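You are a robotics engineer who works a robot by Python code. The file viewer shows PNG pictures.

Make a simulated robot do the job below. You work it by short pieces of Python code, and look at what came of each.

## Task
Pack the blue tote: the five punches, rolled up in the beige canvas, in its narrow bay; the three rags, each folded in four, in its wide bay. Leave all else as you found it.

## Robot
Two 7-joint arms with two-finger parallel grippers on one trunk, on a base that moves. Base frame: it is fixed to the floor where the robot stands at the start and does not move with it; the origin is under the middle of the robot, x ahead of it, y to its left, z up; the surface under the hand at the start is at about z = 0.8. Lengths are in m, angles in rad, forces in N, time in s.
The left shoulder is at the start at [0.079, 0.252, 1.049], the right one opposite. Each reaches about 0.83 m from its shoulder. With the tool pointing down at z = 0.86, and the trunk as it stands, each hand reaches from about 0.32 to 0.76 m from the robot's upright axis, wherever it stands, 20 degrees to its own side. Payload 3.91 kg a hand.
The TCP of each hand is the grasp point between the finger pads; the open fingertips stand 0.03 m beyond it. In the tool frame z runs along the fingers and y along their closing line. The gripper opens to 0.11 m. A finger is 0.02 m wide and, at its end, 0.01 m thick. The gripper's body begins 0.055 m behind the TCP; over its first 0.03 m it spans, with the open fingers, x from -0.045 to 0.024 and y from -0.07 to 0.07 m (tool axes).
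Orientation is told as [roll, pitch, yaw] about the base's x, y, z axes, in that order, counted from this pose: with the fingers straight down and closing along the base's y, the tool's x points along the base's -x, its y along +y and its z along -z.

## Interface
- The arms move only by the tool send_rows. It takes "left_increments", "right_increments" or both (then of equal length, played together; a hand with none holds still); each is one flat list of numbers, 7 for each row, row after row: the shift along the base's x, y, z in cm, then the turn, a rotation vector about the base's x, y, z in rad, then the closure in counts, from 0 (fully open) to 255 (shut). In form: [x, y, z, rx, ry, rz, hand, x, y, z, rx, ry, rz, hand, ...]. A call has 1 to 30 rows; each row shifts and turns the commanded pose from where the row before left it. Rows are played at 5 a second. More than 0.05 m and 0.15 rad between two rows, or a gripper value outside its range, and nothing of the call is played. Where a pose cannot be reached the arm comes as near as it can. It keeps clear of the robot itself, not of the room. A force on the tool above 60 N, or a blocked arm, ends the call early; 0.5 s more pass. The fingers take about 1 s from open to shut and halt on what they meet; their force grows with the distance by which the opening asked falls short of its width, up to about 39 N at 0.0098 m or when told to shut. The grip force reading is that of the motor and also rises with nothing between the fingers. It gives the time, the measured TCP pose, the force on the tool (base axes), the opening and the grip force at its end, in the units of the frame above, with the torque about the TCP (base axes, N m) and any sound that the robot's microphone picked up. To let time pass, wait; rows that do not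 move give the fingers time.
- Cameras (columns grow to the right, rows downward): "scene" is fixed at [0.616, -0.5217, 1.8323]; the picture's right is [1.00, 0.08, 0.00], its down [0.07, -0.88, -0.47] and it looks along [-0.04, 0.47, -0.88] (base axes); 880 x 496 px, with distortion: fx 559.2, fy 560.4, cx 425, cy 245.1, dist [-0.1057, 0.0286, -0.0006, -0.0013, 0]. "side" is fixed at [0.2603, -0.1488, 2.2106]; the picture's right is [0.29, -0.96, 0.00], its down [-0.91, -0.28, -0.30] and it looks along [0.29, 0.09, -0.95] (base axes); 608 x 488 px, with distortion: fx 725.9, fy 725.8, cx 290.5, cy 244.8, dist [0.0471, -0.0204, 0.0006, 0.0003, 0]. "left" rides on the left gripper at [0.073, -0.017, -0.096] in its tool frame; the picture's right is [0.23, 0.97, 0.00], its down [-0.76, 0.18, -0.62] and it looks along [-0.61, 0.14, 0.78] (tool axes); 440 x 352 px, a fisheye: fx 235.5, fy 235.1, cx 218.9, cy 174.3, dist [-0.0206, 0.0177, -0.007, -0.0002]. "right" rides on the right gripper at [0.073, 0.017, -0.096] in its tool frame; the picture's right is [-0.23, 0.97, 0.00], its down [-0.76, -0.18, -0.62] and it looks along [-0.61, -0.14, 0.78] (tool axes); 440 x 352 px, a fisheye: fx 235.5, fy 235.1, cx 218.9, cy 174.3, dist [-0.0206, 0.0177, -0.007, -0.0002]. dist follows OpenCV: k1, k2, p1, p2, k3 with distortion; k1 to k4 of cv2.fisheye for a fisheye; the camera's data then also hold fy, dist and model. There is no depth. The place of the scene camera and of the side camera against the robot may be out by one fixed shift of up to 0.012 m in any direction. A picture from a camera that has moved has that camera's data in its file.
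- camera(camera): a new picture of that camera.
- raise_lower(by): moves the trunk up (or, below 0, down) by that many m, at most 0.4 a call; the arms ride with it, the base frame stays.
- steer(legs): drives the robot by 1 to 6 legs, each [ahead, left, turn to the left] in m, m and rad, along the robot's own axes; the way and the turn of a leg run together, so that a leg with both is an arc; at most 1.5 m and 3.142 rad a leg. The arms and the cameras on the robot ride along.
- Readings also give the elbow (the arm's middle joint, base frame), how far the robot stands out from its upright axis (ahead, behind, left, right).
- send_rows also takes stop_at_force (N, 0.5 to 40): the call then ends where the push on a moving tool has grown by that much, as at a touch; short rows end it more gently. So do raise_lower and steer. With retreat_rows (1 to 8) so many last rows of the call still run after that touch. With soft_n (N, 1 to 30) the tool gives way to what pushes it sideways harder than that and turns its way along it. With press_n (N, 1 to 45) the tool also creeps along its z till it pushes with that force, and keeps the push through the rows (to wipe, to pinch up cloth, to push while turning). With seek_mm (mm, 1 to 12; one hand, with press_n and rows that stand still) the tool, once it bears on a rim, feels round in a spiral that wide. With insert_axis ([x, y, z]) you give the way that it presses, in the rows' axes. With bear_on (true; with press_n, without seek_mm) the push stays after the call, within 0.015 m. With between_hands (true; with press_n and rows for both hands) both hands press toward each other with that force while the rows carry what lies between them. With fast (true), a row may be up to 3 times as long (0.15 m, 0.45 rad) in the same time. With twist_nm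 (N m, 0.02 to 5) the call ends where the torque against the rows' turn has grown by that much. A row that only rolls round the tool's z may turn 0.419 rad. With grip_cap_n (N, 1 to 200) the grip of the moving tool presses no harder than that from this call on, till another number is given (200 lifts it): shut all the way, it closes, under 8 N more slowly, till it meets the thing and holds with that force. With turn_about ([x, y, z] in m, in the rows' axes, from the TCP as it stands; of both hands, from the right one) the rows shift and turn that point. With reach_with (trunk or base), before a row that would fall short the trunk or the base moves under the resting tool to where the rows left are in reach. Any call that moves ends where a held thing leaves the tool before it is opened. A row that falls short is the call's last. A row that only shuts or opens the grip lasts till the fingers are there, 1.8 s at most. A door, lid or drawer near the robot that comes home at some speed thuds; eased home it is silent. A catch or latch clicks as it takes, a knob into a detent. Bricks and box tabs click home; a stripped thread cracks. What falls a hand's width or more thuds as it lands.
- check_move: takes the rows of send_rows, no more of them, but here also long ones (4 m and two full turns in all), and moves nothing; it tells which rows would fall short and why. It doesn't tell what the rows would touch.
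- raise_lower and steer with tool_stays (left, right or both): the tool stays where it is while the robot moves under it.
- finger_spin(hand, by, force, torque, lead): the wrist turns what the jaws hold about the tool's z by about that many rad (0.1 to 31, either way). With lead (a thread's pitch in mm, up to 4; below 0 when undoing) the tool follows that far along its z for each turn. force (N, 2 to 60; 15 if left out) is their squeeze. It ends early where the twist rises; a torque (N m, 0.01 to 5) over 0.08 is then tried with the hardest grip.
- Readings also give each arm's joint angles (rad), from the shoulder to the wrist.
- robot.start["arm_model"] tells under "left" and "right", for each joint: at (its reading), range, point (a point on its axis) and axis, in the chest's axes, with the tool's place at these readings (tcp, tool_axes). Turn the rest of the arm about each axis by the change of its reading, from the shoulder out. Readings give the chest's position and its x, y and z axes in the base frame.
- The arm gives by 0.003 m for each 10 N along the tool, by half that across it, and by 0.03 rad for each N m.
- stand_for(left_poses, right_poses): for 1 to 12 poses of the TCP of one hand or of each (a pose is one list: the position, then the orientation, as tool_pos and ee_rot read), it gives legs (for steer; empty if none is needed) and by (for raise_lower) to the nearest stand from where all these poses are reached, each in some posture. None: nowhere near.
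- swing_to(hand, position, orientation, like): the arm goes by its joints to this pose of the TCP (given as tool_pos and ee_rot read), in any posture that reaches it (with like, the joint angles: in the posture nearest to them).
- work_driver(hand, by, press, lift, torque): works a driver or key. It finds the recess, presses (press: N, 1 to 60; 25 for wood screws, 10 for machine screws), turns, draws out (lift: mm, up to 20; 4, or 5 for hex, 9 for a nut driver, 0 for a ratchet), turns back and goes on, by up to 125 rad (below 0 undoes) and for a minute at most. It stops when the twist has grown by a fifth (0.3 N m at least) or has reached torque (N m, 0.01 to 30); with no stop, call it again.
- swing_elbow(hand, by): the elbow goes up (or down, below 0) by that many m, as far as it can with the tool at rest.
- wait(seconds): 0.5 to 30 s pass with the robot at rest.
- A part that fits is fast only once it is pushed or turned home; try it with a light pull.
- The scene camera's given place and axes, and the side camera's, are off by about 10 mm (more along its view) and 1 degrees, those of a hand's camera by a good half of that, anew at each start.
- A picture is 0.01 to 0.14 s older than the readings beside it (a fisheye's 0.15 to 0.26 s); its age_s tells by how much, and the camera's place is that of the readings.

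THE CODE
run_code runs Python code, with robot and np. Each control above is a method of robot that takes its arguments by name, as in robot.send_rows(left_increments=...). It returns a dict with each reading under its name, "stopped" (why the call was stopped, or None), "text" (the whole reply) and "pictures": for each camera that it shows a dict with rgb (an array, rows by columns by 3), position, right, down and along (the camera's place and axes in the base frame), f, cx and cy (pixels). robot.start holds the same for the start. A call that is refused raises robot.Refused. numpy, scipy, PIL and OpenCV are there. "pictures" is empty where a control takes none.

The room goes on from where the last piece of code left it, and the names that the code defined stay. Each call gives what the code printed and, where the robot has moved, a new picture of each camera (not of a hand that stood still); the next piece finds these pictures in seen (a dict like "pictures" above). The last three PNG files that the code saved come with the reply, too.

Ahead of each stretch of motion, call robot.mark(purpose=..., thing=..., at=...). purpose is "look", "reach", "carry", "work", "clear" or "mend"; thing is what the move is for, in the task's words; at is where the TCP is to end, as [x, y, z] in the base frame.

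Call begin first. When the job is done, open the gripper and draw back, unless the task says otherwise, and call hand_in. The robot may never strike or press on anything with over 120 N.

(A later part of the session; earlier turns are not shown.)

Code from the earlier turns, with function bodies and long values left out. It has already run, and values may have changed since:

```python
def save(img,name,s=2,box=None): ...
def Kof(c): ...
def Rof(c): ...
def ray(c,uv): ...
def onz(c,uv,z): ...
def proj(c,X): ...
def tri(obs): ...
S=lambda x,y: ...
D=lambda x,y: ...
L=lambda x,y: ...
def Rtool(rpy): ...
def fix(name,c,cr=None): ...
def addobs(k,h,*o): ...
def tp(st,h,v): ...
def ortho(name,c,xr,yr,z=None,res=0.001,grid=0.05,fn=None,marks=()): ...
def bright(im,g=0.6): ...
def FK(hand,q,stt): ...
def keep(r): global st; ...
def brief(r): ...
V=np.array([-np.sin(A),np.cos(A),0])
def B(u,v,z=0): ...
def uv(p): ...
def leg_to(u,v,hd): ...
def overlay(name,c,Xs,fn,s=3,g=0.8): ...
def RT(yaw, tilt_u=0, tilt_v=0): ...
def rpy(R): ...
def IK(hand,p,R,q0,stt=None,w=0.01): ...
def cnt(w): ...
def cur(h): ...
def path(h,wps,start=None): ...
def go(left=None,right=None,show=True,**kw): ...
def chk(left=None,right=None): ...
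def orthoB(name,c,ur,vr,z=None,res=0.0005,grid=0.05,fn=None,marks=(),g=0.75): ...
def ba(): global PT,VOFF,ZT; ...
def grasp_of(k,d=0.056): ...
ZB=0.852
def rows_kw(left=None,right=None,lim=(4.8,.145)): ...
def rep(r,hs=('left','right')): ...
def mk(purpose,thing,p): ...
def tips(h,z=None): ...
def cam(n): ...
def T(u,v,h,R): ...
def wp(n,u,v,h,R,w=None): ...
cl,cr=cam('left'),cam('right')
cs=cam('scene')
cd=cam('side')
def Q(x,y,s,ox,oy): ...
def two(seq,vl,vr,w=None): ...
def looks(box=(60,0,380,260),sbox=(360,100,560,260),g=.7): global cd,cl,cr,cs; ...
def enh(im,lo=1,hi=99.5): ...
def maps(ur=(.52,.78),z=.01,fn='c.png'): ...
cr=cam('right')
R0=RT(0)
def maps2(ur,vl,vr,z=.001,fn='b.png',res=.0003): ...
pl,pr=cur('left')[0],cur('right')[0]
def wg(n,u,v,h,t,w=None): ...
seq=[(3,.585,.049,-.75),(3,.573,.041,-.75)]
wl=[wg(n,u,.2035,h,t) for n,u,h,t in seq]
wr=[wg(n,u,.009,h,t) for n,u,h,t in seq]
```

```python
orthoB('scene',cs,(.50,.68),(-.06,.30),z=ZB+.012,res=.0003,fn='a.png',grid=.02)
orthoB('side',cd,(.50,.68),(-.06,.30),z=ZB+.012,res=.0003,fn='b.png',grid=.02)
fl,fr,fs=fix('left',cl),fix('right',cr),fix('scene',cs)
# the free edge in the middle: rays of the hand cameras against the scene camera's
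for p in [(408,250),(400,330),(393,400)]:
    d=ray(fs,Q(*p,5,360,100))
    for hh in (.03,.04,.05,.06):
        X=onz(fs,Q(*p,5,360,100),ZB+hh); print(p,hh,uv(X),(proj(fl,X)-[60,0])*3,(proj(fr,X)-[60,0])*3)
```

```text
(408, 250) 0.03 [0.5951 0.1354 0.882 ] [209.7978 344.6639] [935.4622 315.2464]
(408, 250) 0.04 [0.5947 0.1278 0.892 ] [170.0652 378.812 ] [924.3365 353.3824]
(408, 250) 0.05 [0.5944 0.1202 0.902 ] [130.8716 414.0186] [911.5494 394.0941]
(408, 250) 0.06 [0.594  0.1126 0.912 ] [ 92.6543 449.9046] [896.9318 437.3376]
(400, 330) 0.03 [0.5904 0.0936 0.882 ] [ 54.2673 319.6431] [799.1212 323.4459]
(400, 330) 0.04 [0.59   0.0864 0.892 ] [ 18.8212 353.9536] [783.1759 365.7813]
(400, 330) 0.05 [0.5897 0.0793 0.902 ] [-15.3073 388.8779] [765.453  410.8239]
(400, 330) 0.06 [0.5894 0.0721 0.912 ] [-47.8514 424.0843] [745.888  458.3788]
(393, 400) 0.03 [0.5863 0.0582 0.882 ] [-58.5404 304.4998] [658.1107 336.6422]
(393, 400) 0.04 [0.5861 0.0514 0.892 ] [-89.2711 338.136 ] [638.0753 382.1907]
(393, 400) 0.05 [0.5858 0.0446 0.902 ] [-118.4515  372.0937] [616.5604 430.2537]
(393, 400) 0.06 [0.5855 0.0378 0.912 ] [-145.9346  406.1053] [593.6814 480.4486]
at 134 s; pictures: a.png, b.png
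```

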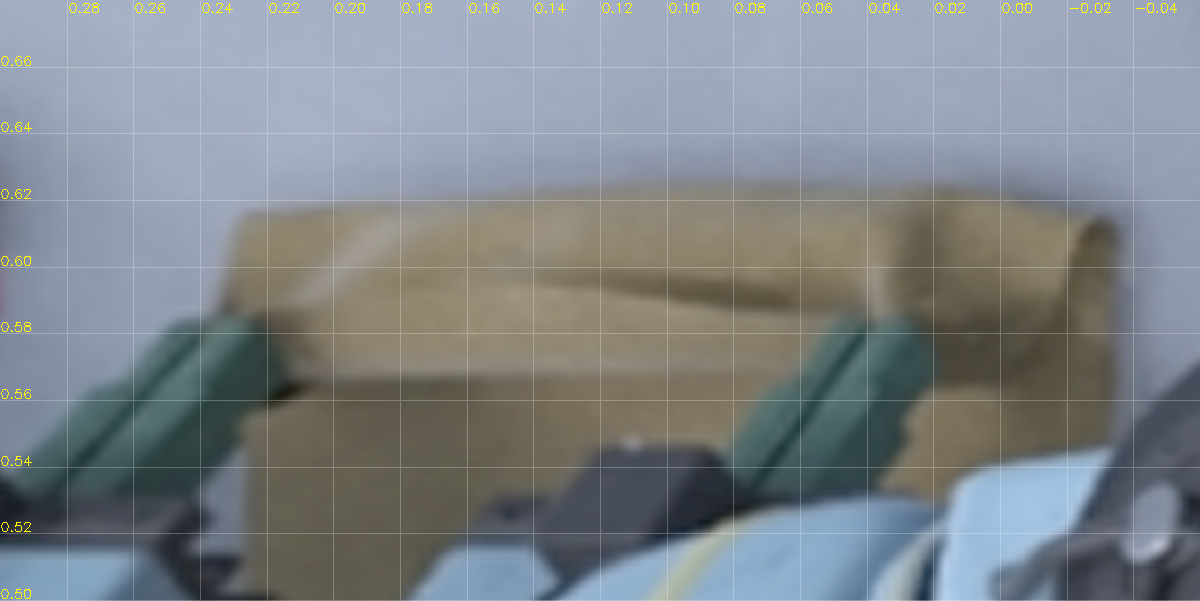

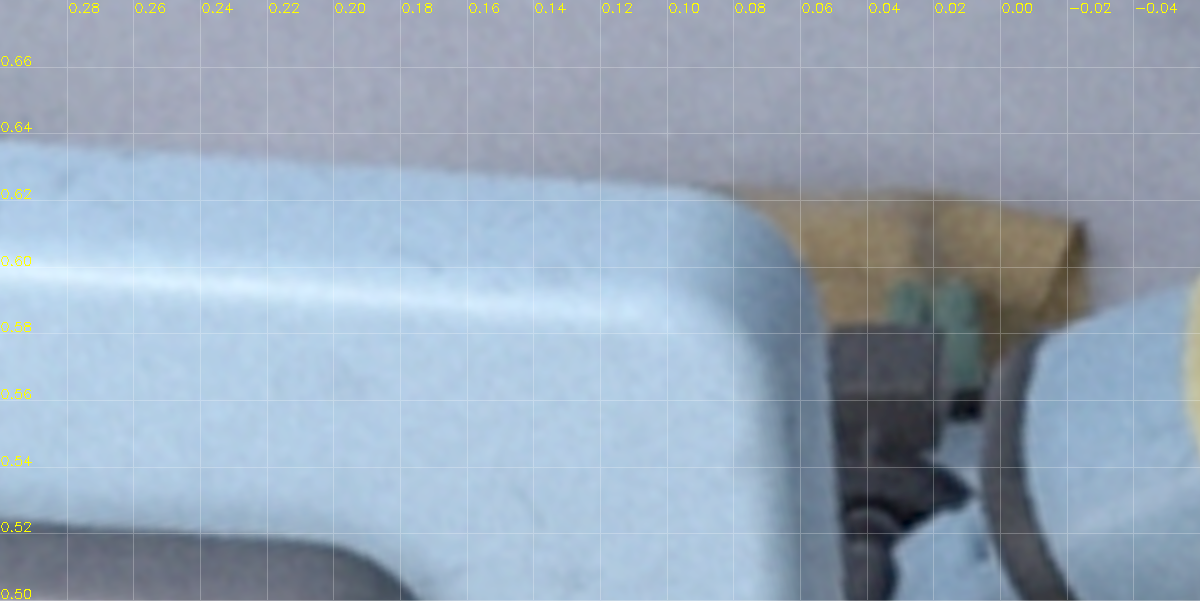

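```python
mk('clear','beige canvas',wg(1,.55,.0,.075,-.4)[1])
go([(2,None,None,.03)],[(2,None,None,.03)],show=False)
go([wg(2,.56,.208,.058,-.7),wg(4,.53,.215,.06,-.3)],[wg(2,.56,.005,.058,-.7),wg(4,.53,.0,.06,-.3)]);looks()
orthoB('scene',cs,(.40,.68),(-.06,.30),z=ZB+.012,res=.0003,fn='c.png',grid=.02);
```

```text
t 136.3 stopped: None
  left uvz [0.531  0.2148 0.9435] rpy [0.0, -0.304, 0.105] w 0.0307 gf 0.1 F [0.1, 0.2, -0.3] T [-0.01, 0.02, -0.04] q [1.946, 0.464, -2.135, 2.293, -2.122, 1.216, -1.164]
  right uvz [0.5308 0.0002 0.9439] rpy [-0.003, -0.302, 0.1] w 0.0302 gf 0.0 F [-0.1, -0.4, 0.5] T [0.05, 0.01, 0.02] q [1.721, 0.548, -1.901, 2.288, -2.168, 1.417, -1.299]
at 136 s; pictures: scene, right, left, side, a.png, b.png, c.png
```

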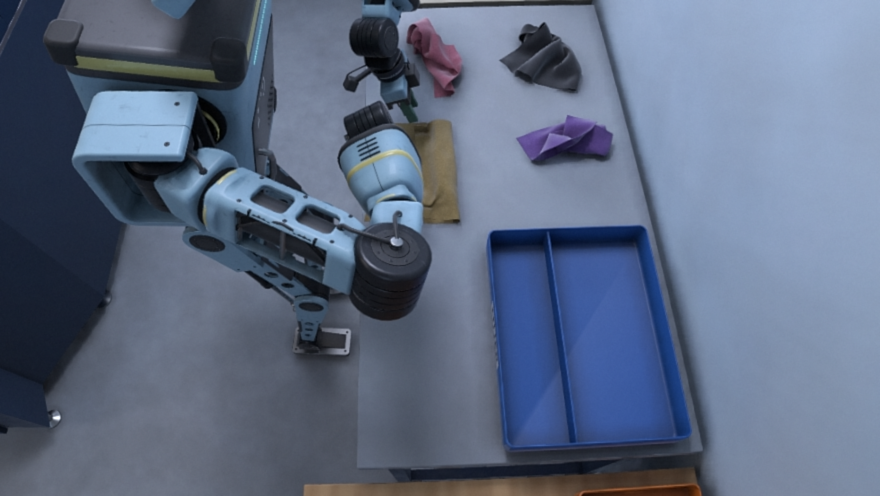

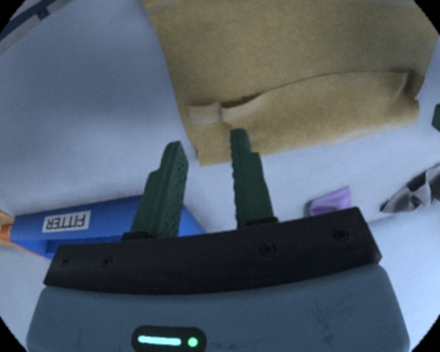

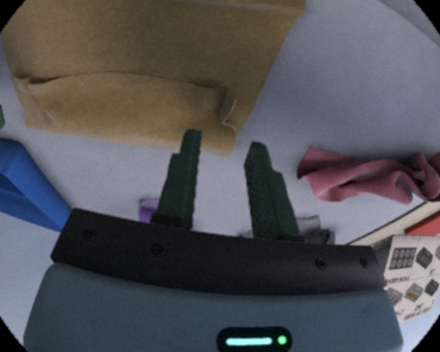

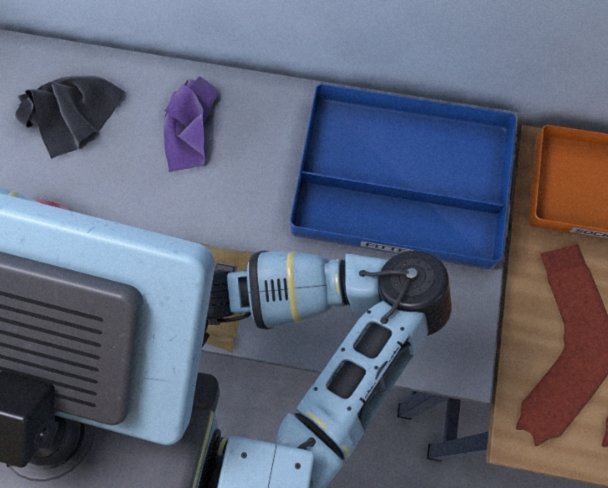

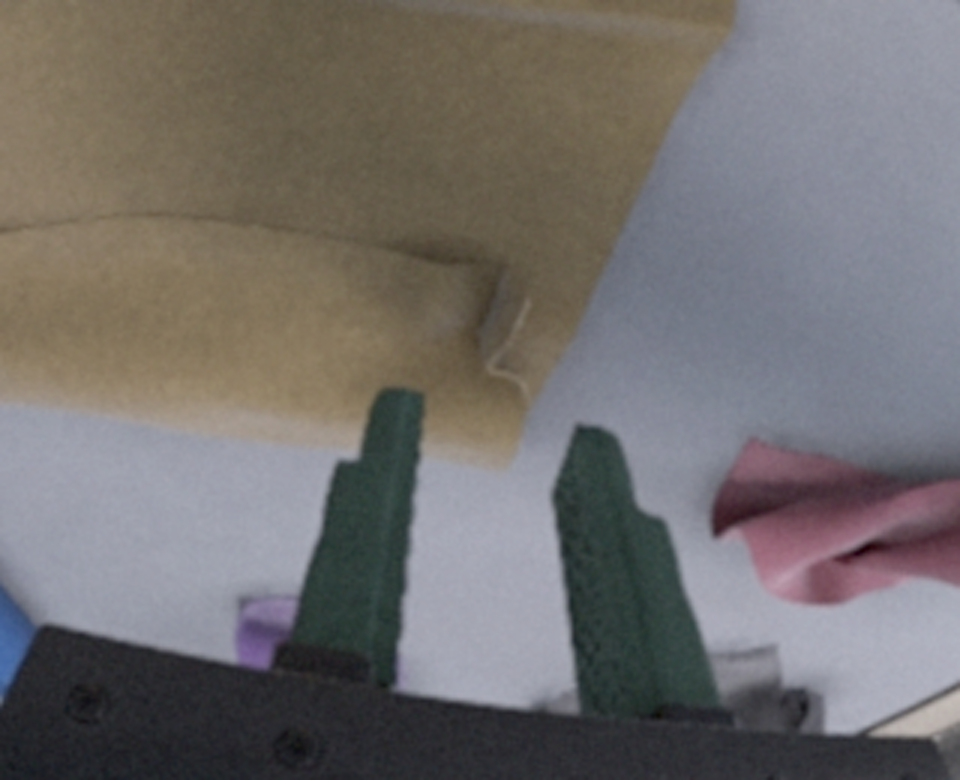

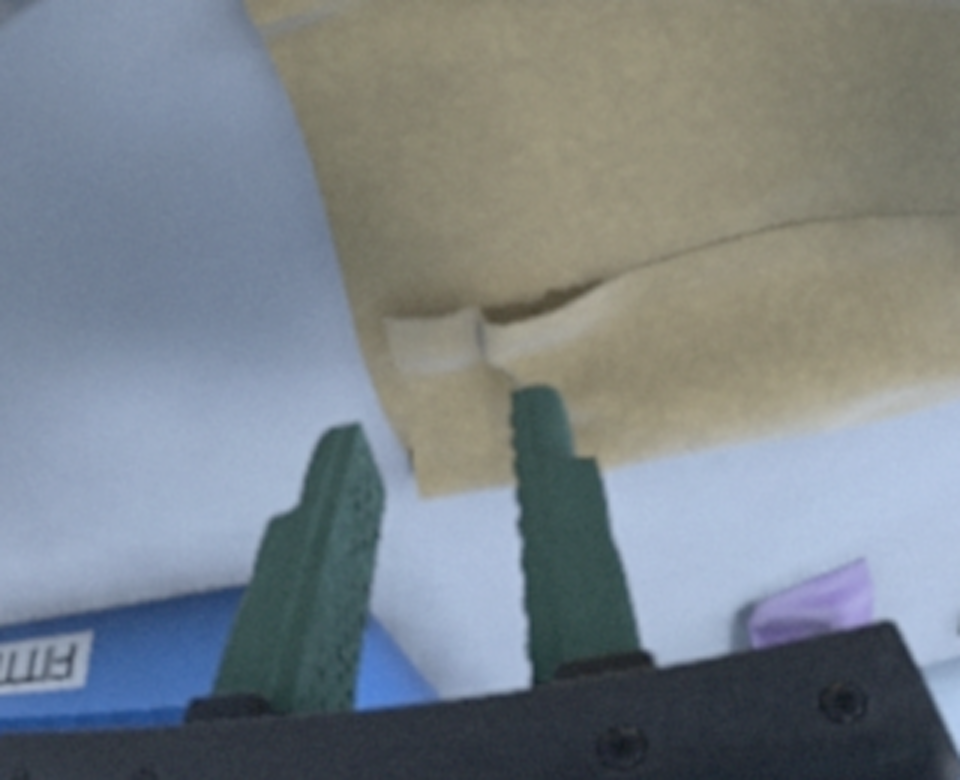

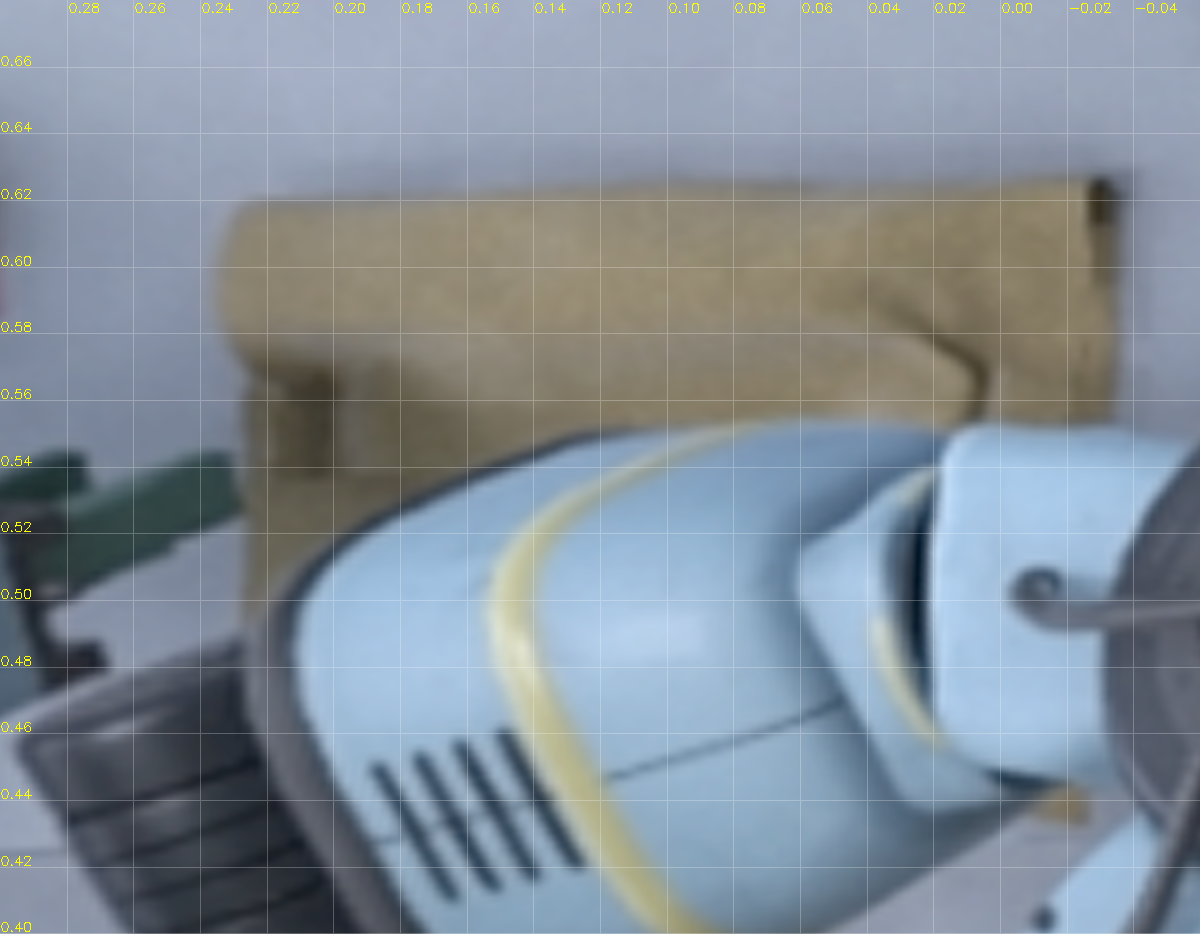

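```python
maps2((.40,.68),(.07,.27),(-.06,.14),z=.002,fn='a.png')
orthoB('side',cd,(.40,.68),(-.06,.30),z=ZB+.002,res=.0003,fn='b.png',grid=.02);
```

```text
at 136 s; pictures: a.png, b.png
```

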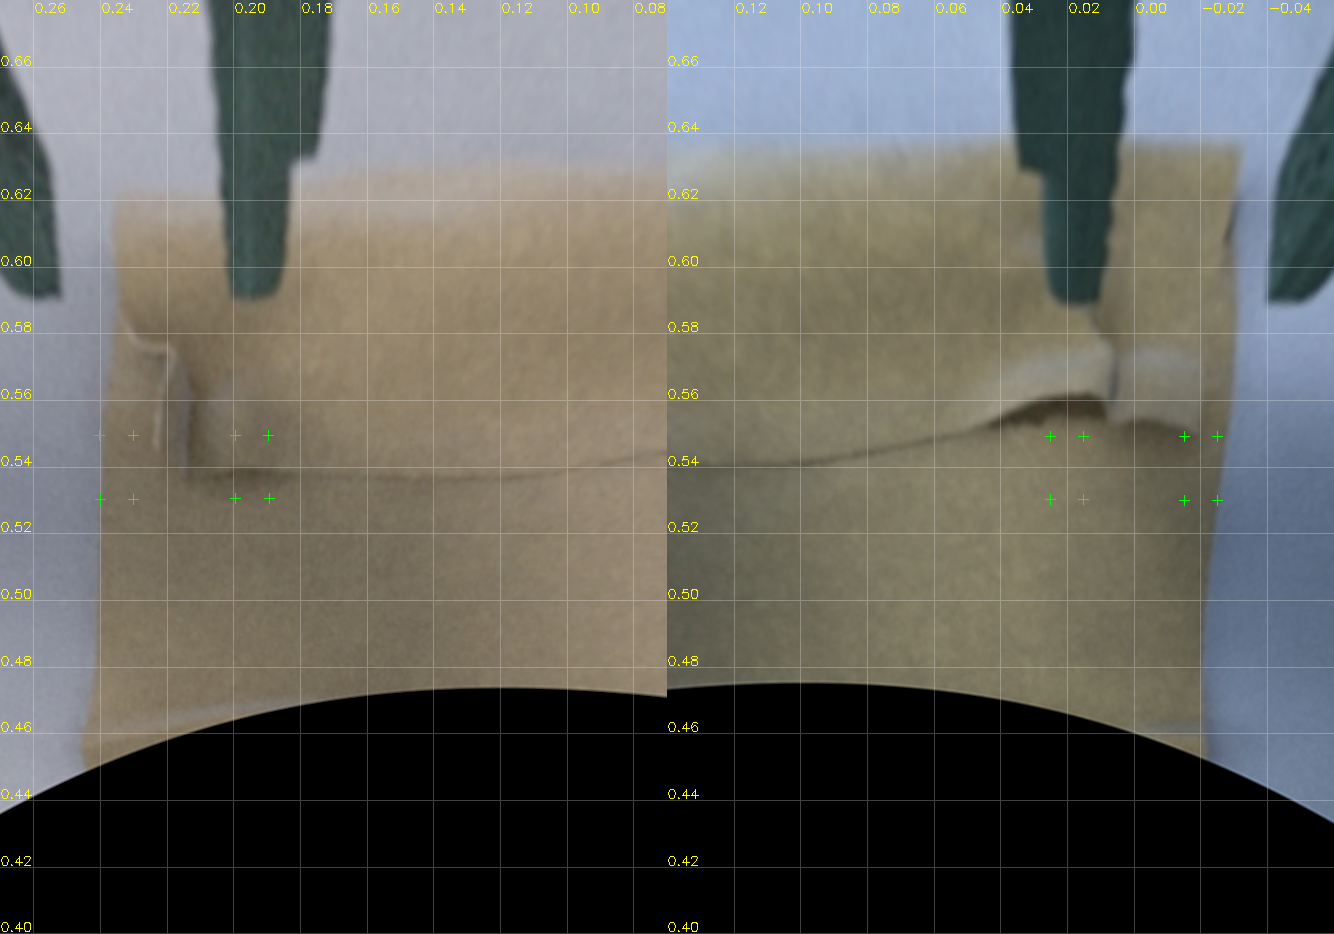

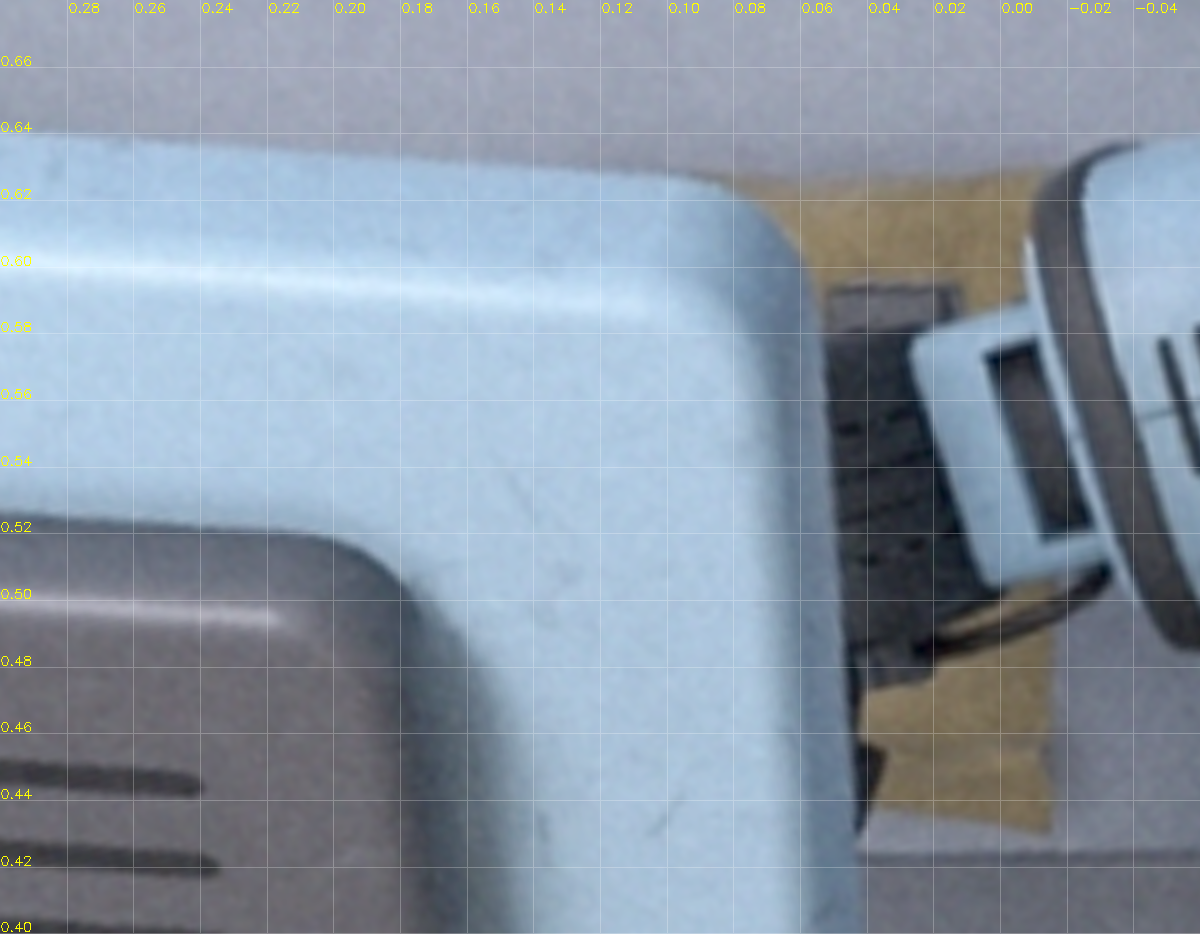

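```python
wl=[wp(5,.455,.22,.035,R0,.034),wp(2,.448,.22,.016,R0)];wr=[wp(5,.455,.003,.035,R0,.034),wp(2,.446,.003,.016,R0)]
chk(wl,wr)
```

```text
every row is in reach
at 136 s; pictures: scene, side
```

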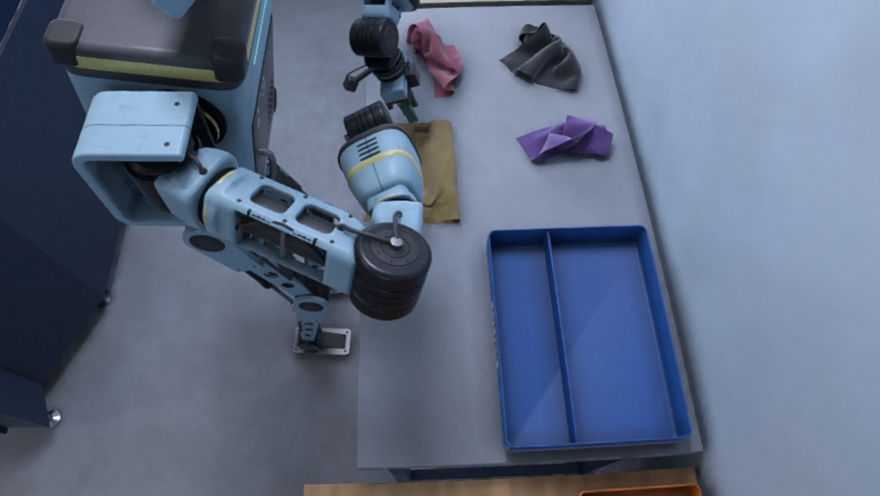

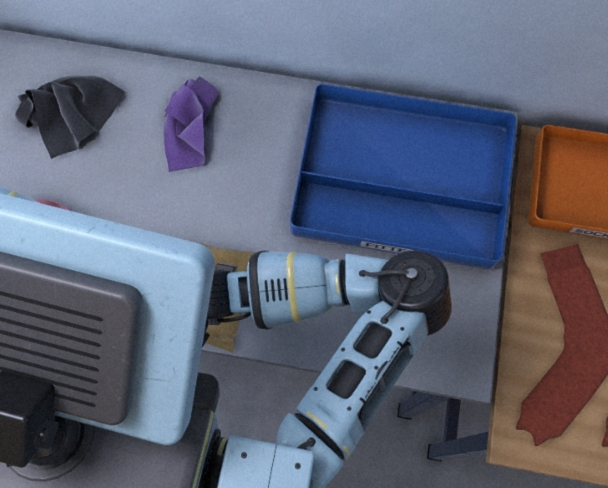

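```python
mk('reach','beige canvas',wr[-1][1])
go(wl,wr);looks()
maps2((.40,.64),(.10,.28),(-.06,.12),z=.002,fn='c.png')
```

```text
t 138.2 stopped: None
  left uvz [0.4476 0.2202 0.8977] rpy [-0.002, -0.002, 0.103] w 0.0335 gf 0.0 F [0.1, 0.3, -0.3] T [-0.05, 0.01, 0.01] q [1.815, 0.468, -2.169, 2.321, -1.99, 1.138, -1.197]
  right uvz [0.4461 0.0023 0.8975] rpy [0.004, -0.002, 0.096] w 0.0343 gf 0.2 F [-0.1, -0.3, 0.4] T [0.04, -0.02, 0.01] q [1.593, 0.532, -1.941, 2.309, -2.03, 1.349, -1.278]
at 138 s; pictures: scene, right, left, side, a.png, b.png, c.png
```

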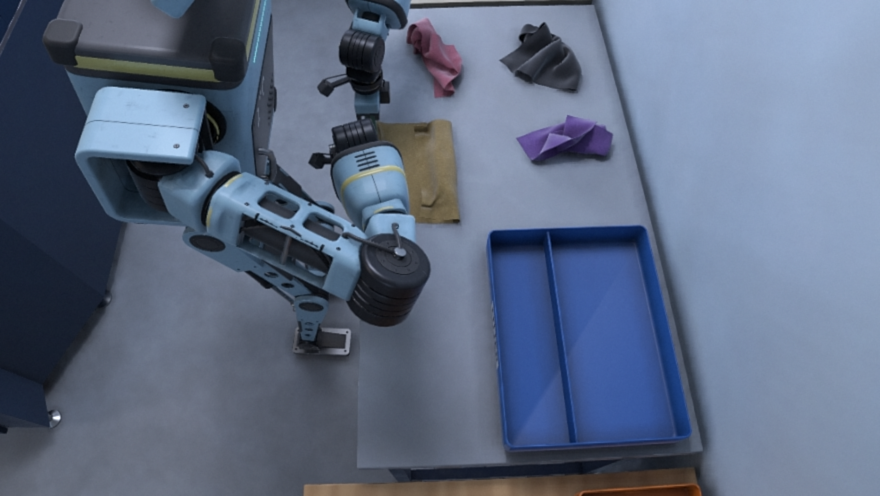

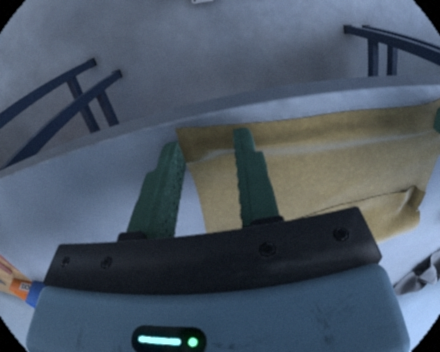

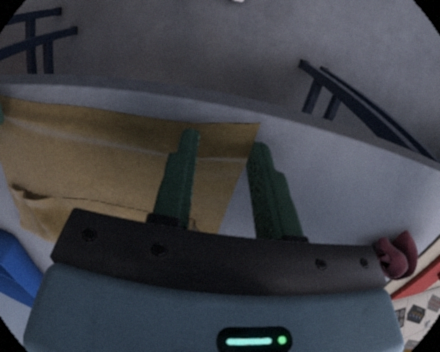

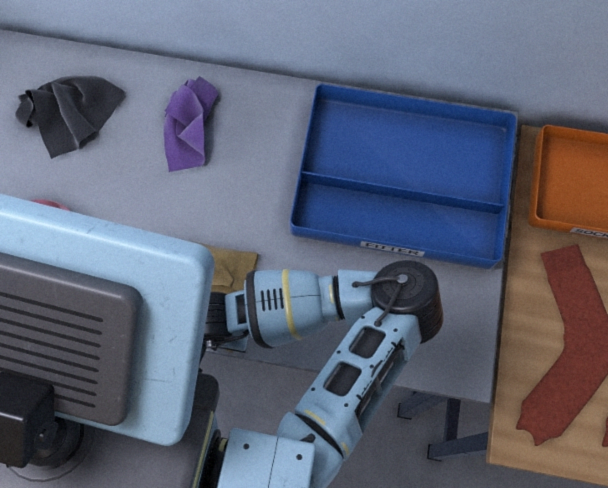

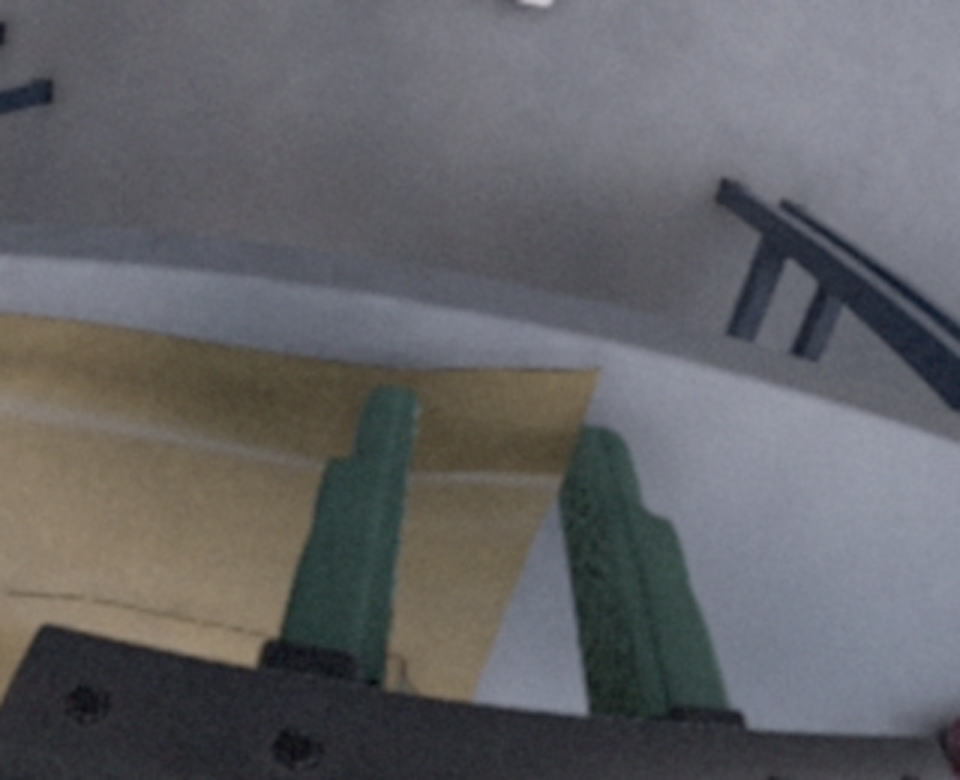

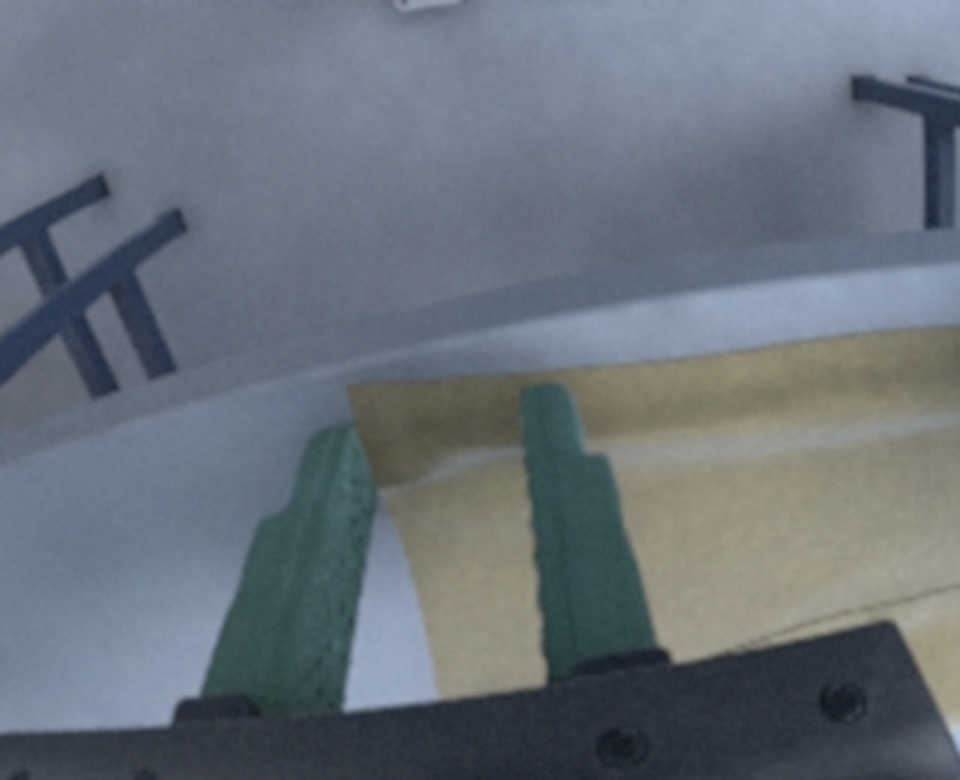

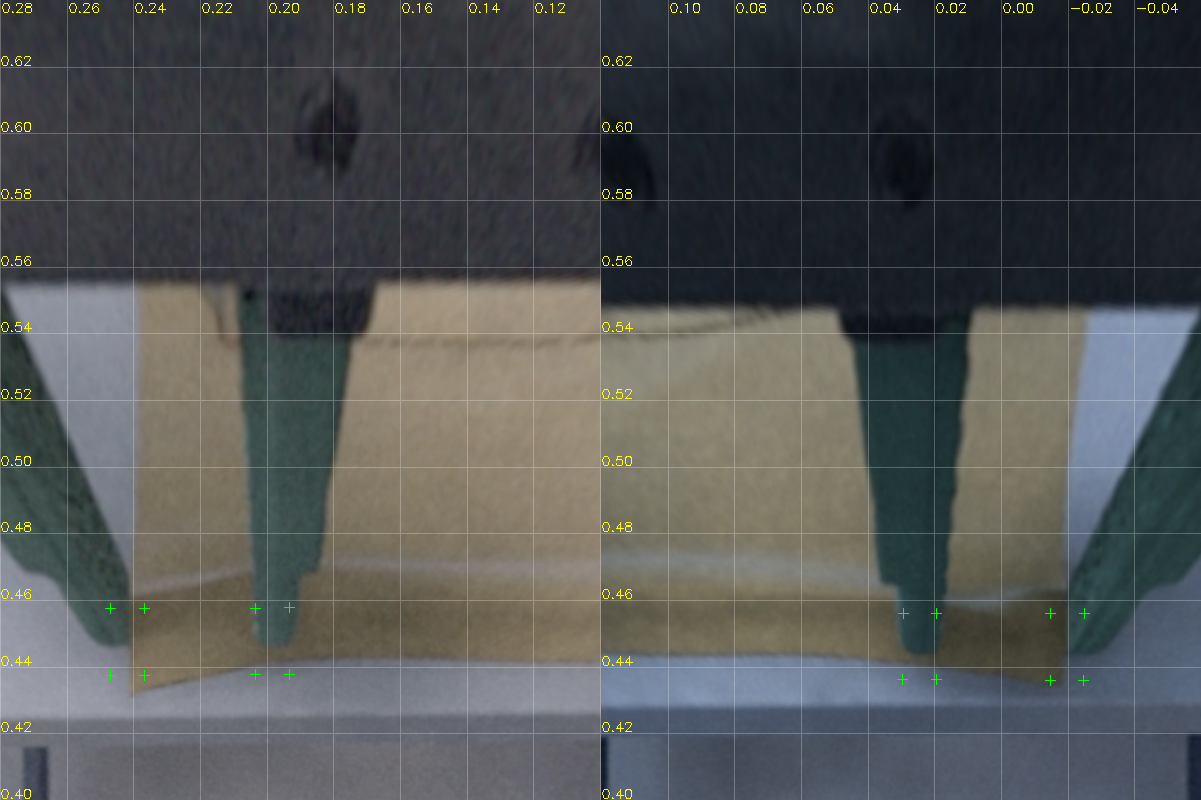

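```python
go([wp(3,.444,.217,.0025,R0)],[wp(3,.444,.005,.003,R0)],show=False)
r=go([(3,None,None,None)],[(3,None,None,None)],press_n=5)
pl,pr=cur('left')[0],cur('right')[0]
r=go([(4,pl-.013*V,None,0.0),(2,None,None,None)],[(4,pr+.013*V,None,0.0),(2,None,None,None)],press_n=5)
looks()
```

```text
t 140.1 stopped: None
  left uvz [0.4447 0.2169 0.8819] rpy [0.0, 0.005, 0.094] w 0.0335 gf 0.4 F [0.2, 0.8, 5.9] T [0.09, 0.02, 0.0] q [1.773, 0.447, -2.183, 2.292, -2.023, 1.129, -1.196]
  right uvz [0.4445 0.0048 0.8823] rpy [-0.005, 0.005, 0.105] w 0.0343 gf 0.1 F [0.2, -1.3, 6.3] T [0.09, 0.0, 0.0] q [1.564, 0.511, -1.96, 2.274, -2.054, 1.339, -1.288]
t 141.5 stopped: None
  left uvz [0.444  0.2038 0.8818] rpy [0.006, 0.0, 0.092] w 0.0062 gf 32.5 F [-0.1, 1.2, 7.6] T [0.04, 0.01, 0.01] q [1.763, 0.401, -2.164, 2.272, -2.012, 1.148, -1.171]
  right uvz [0.4444 0.0176 0.8826] rpy [-0.003, 0.003, 0.107] w 0.0065 gf 31.4 F [-0.3, -1.2, 3.2] T [0.08, -0.08, -0.01] q [1.557, 0.471, -1.948, 2.253, -2.047, 1.349, -1.271]
at 142 s; pictures: scene, right, left, side, a.png, b.png, c.png
```

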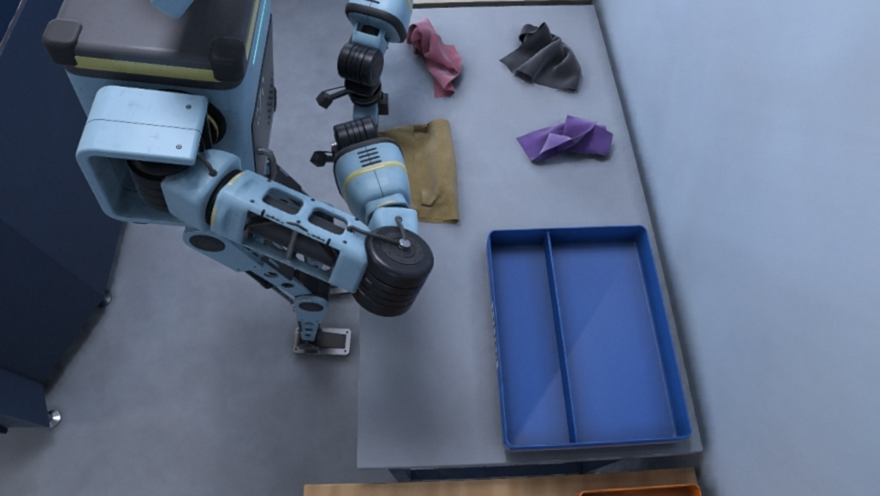

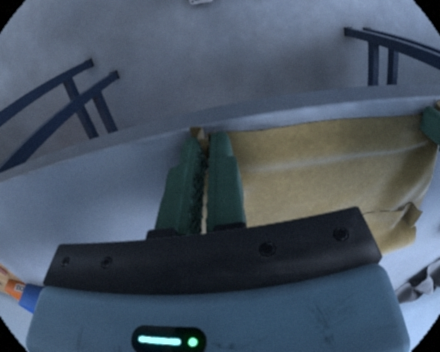

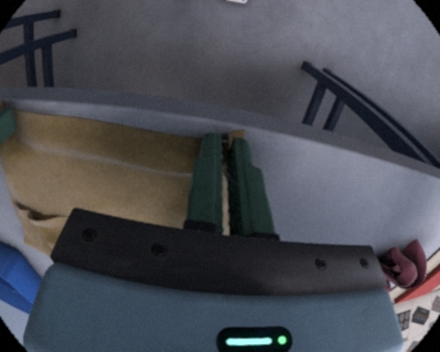

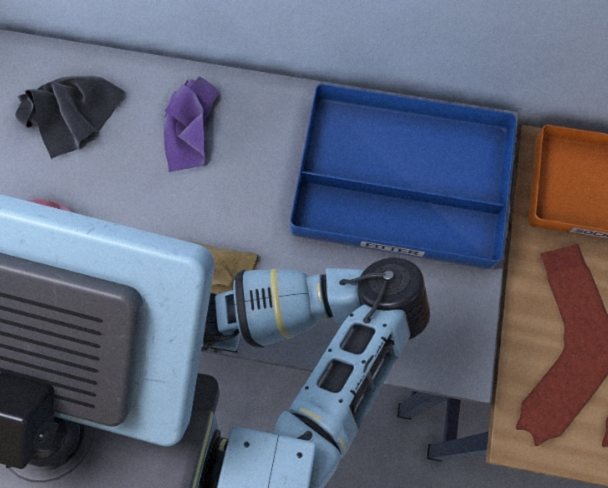

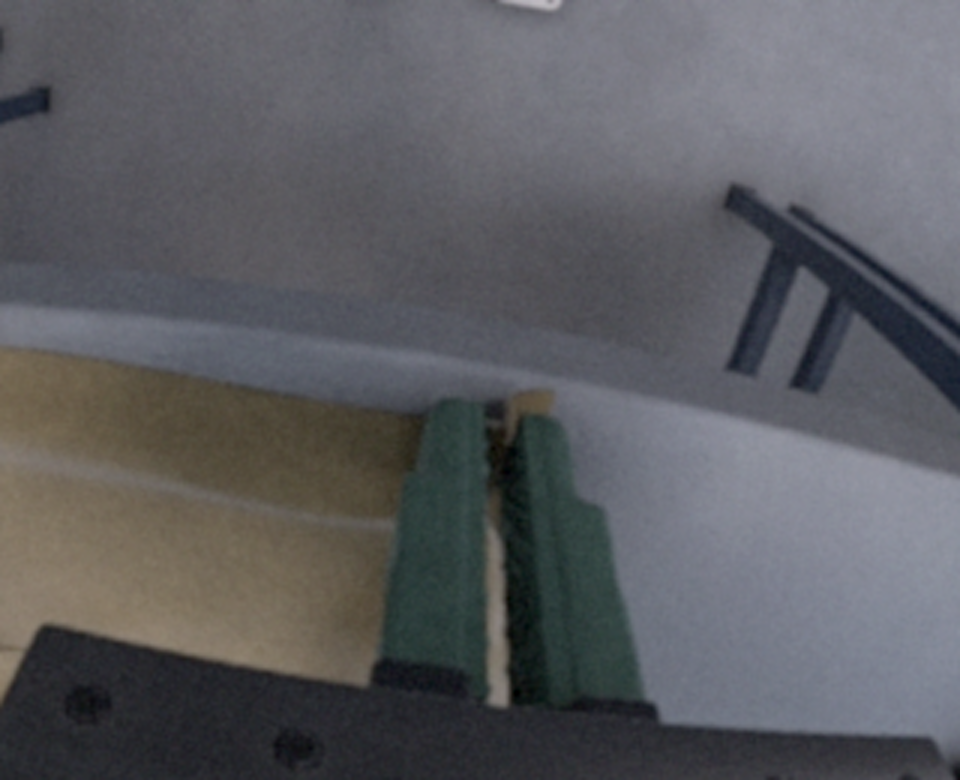

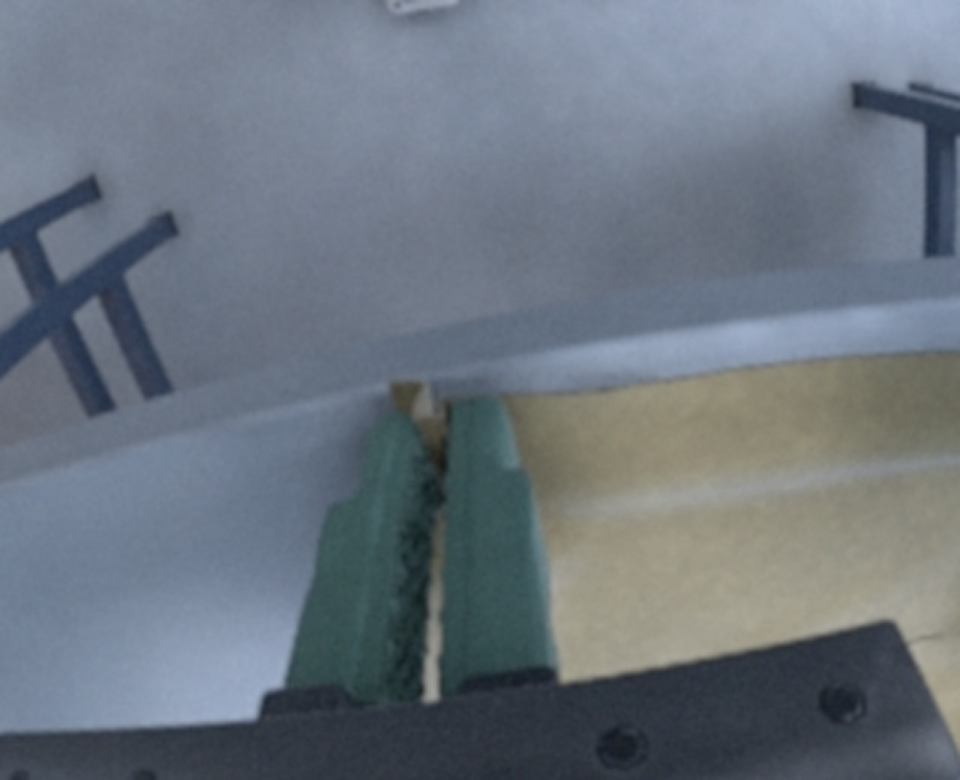

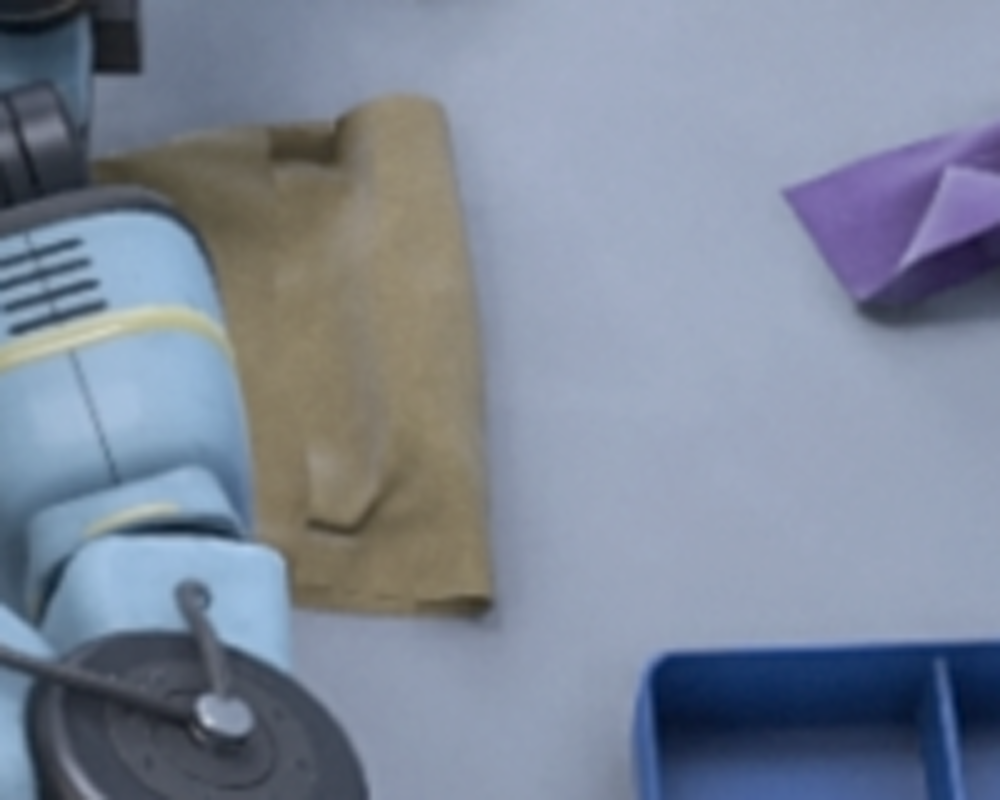

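```python
def wg2(n,u,v,h,t,w=None):
    R=RT(0,0,t); return (n,B(u,v,ZB+h)-0.03*R[:,2]+0.01*R[:,0],R,w)
seq=[(3,.464,.04,.12),(4,.498,.088,.3),(4,.548,.114,.45),(3,.59,.116,.55)]
wl=[wg2(n,u,.206,h,t) for n,u,h,t in seq];wr=[wg2(n,u,.0155,h,t) for n,u,h,t in seq]
chk(wl,wr)
mk('work','beige canvas',wr[-1][1])
go(wl,wr);looks(sbox=(360,80,560,260))
```

```text
every row is in reach
t 144.8 stopped: None
  left uvz [0.5969 0.206  0.9976] rpy [-0.003, 0.553, 0.105] w 0.0062 gf 32.9 F [0.3, -0.2, -0.4] T [-0.02, 0.05, 0.02] q [1.833, 0.38, -1.869, 1.478, -1.021, 1.567, -2.121]
  right uvz [0.5971 0.0155 0.9984] rpy [0.0, 0.548, 0.097] w 0.0065 gf 31.8 F [0.2, -0.3, 0.4] T [0.04, 0.0, -0.03] q [1.684, 0.379, -1.646, 1.464, -1.173, 1.702, -2.044]
at 145 s; pictures: scene, right, left, side, a.png, b.png, c.png
```

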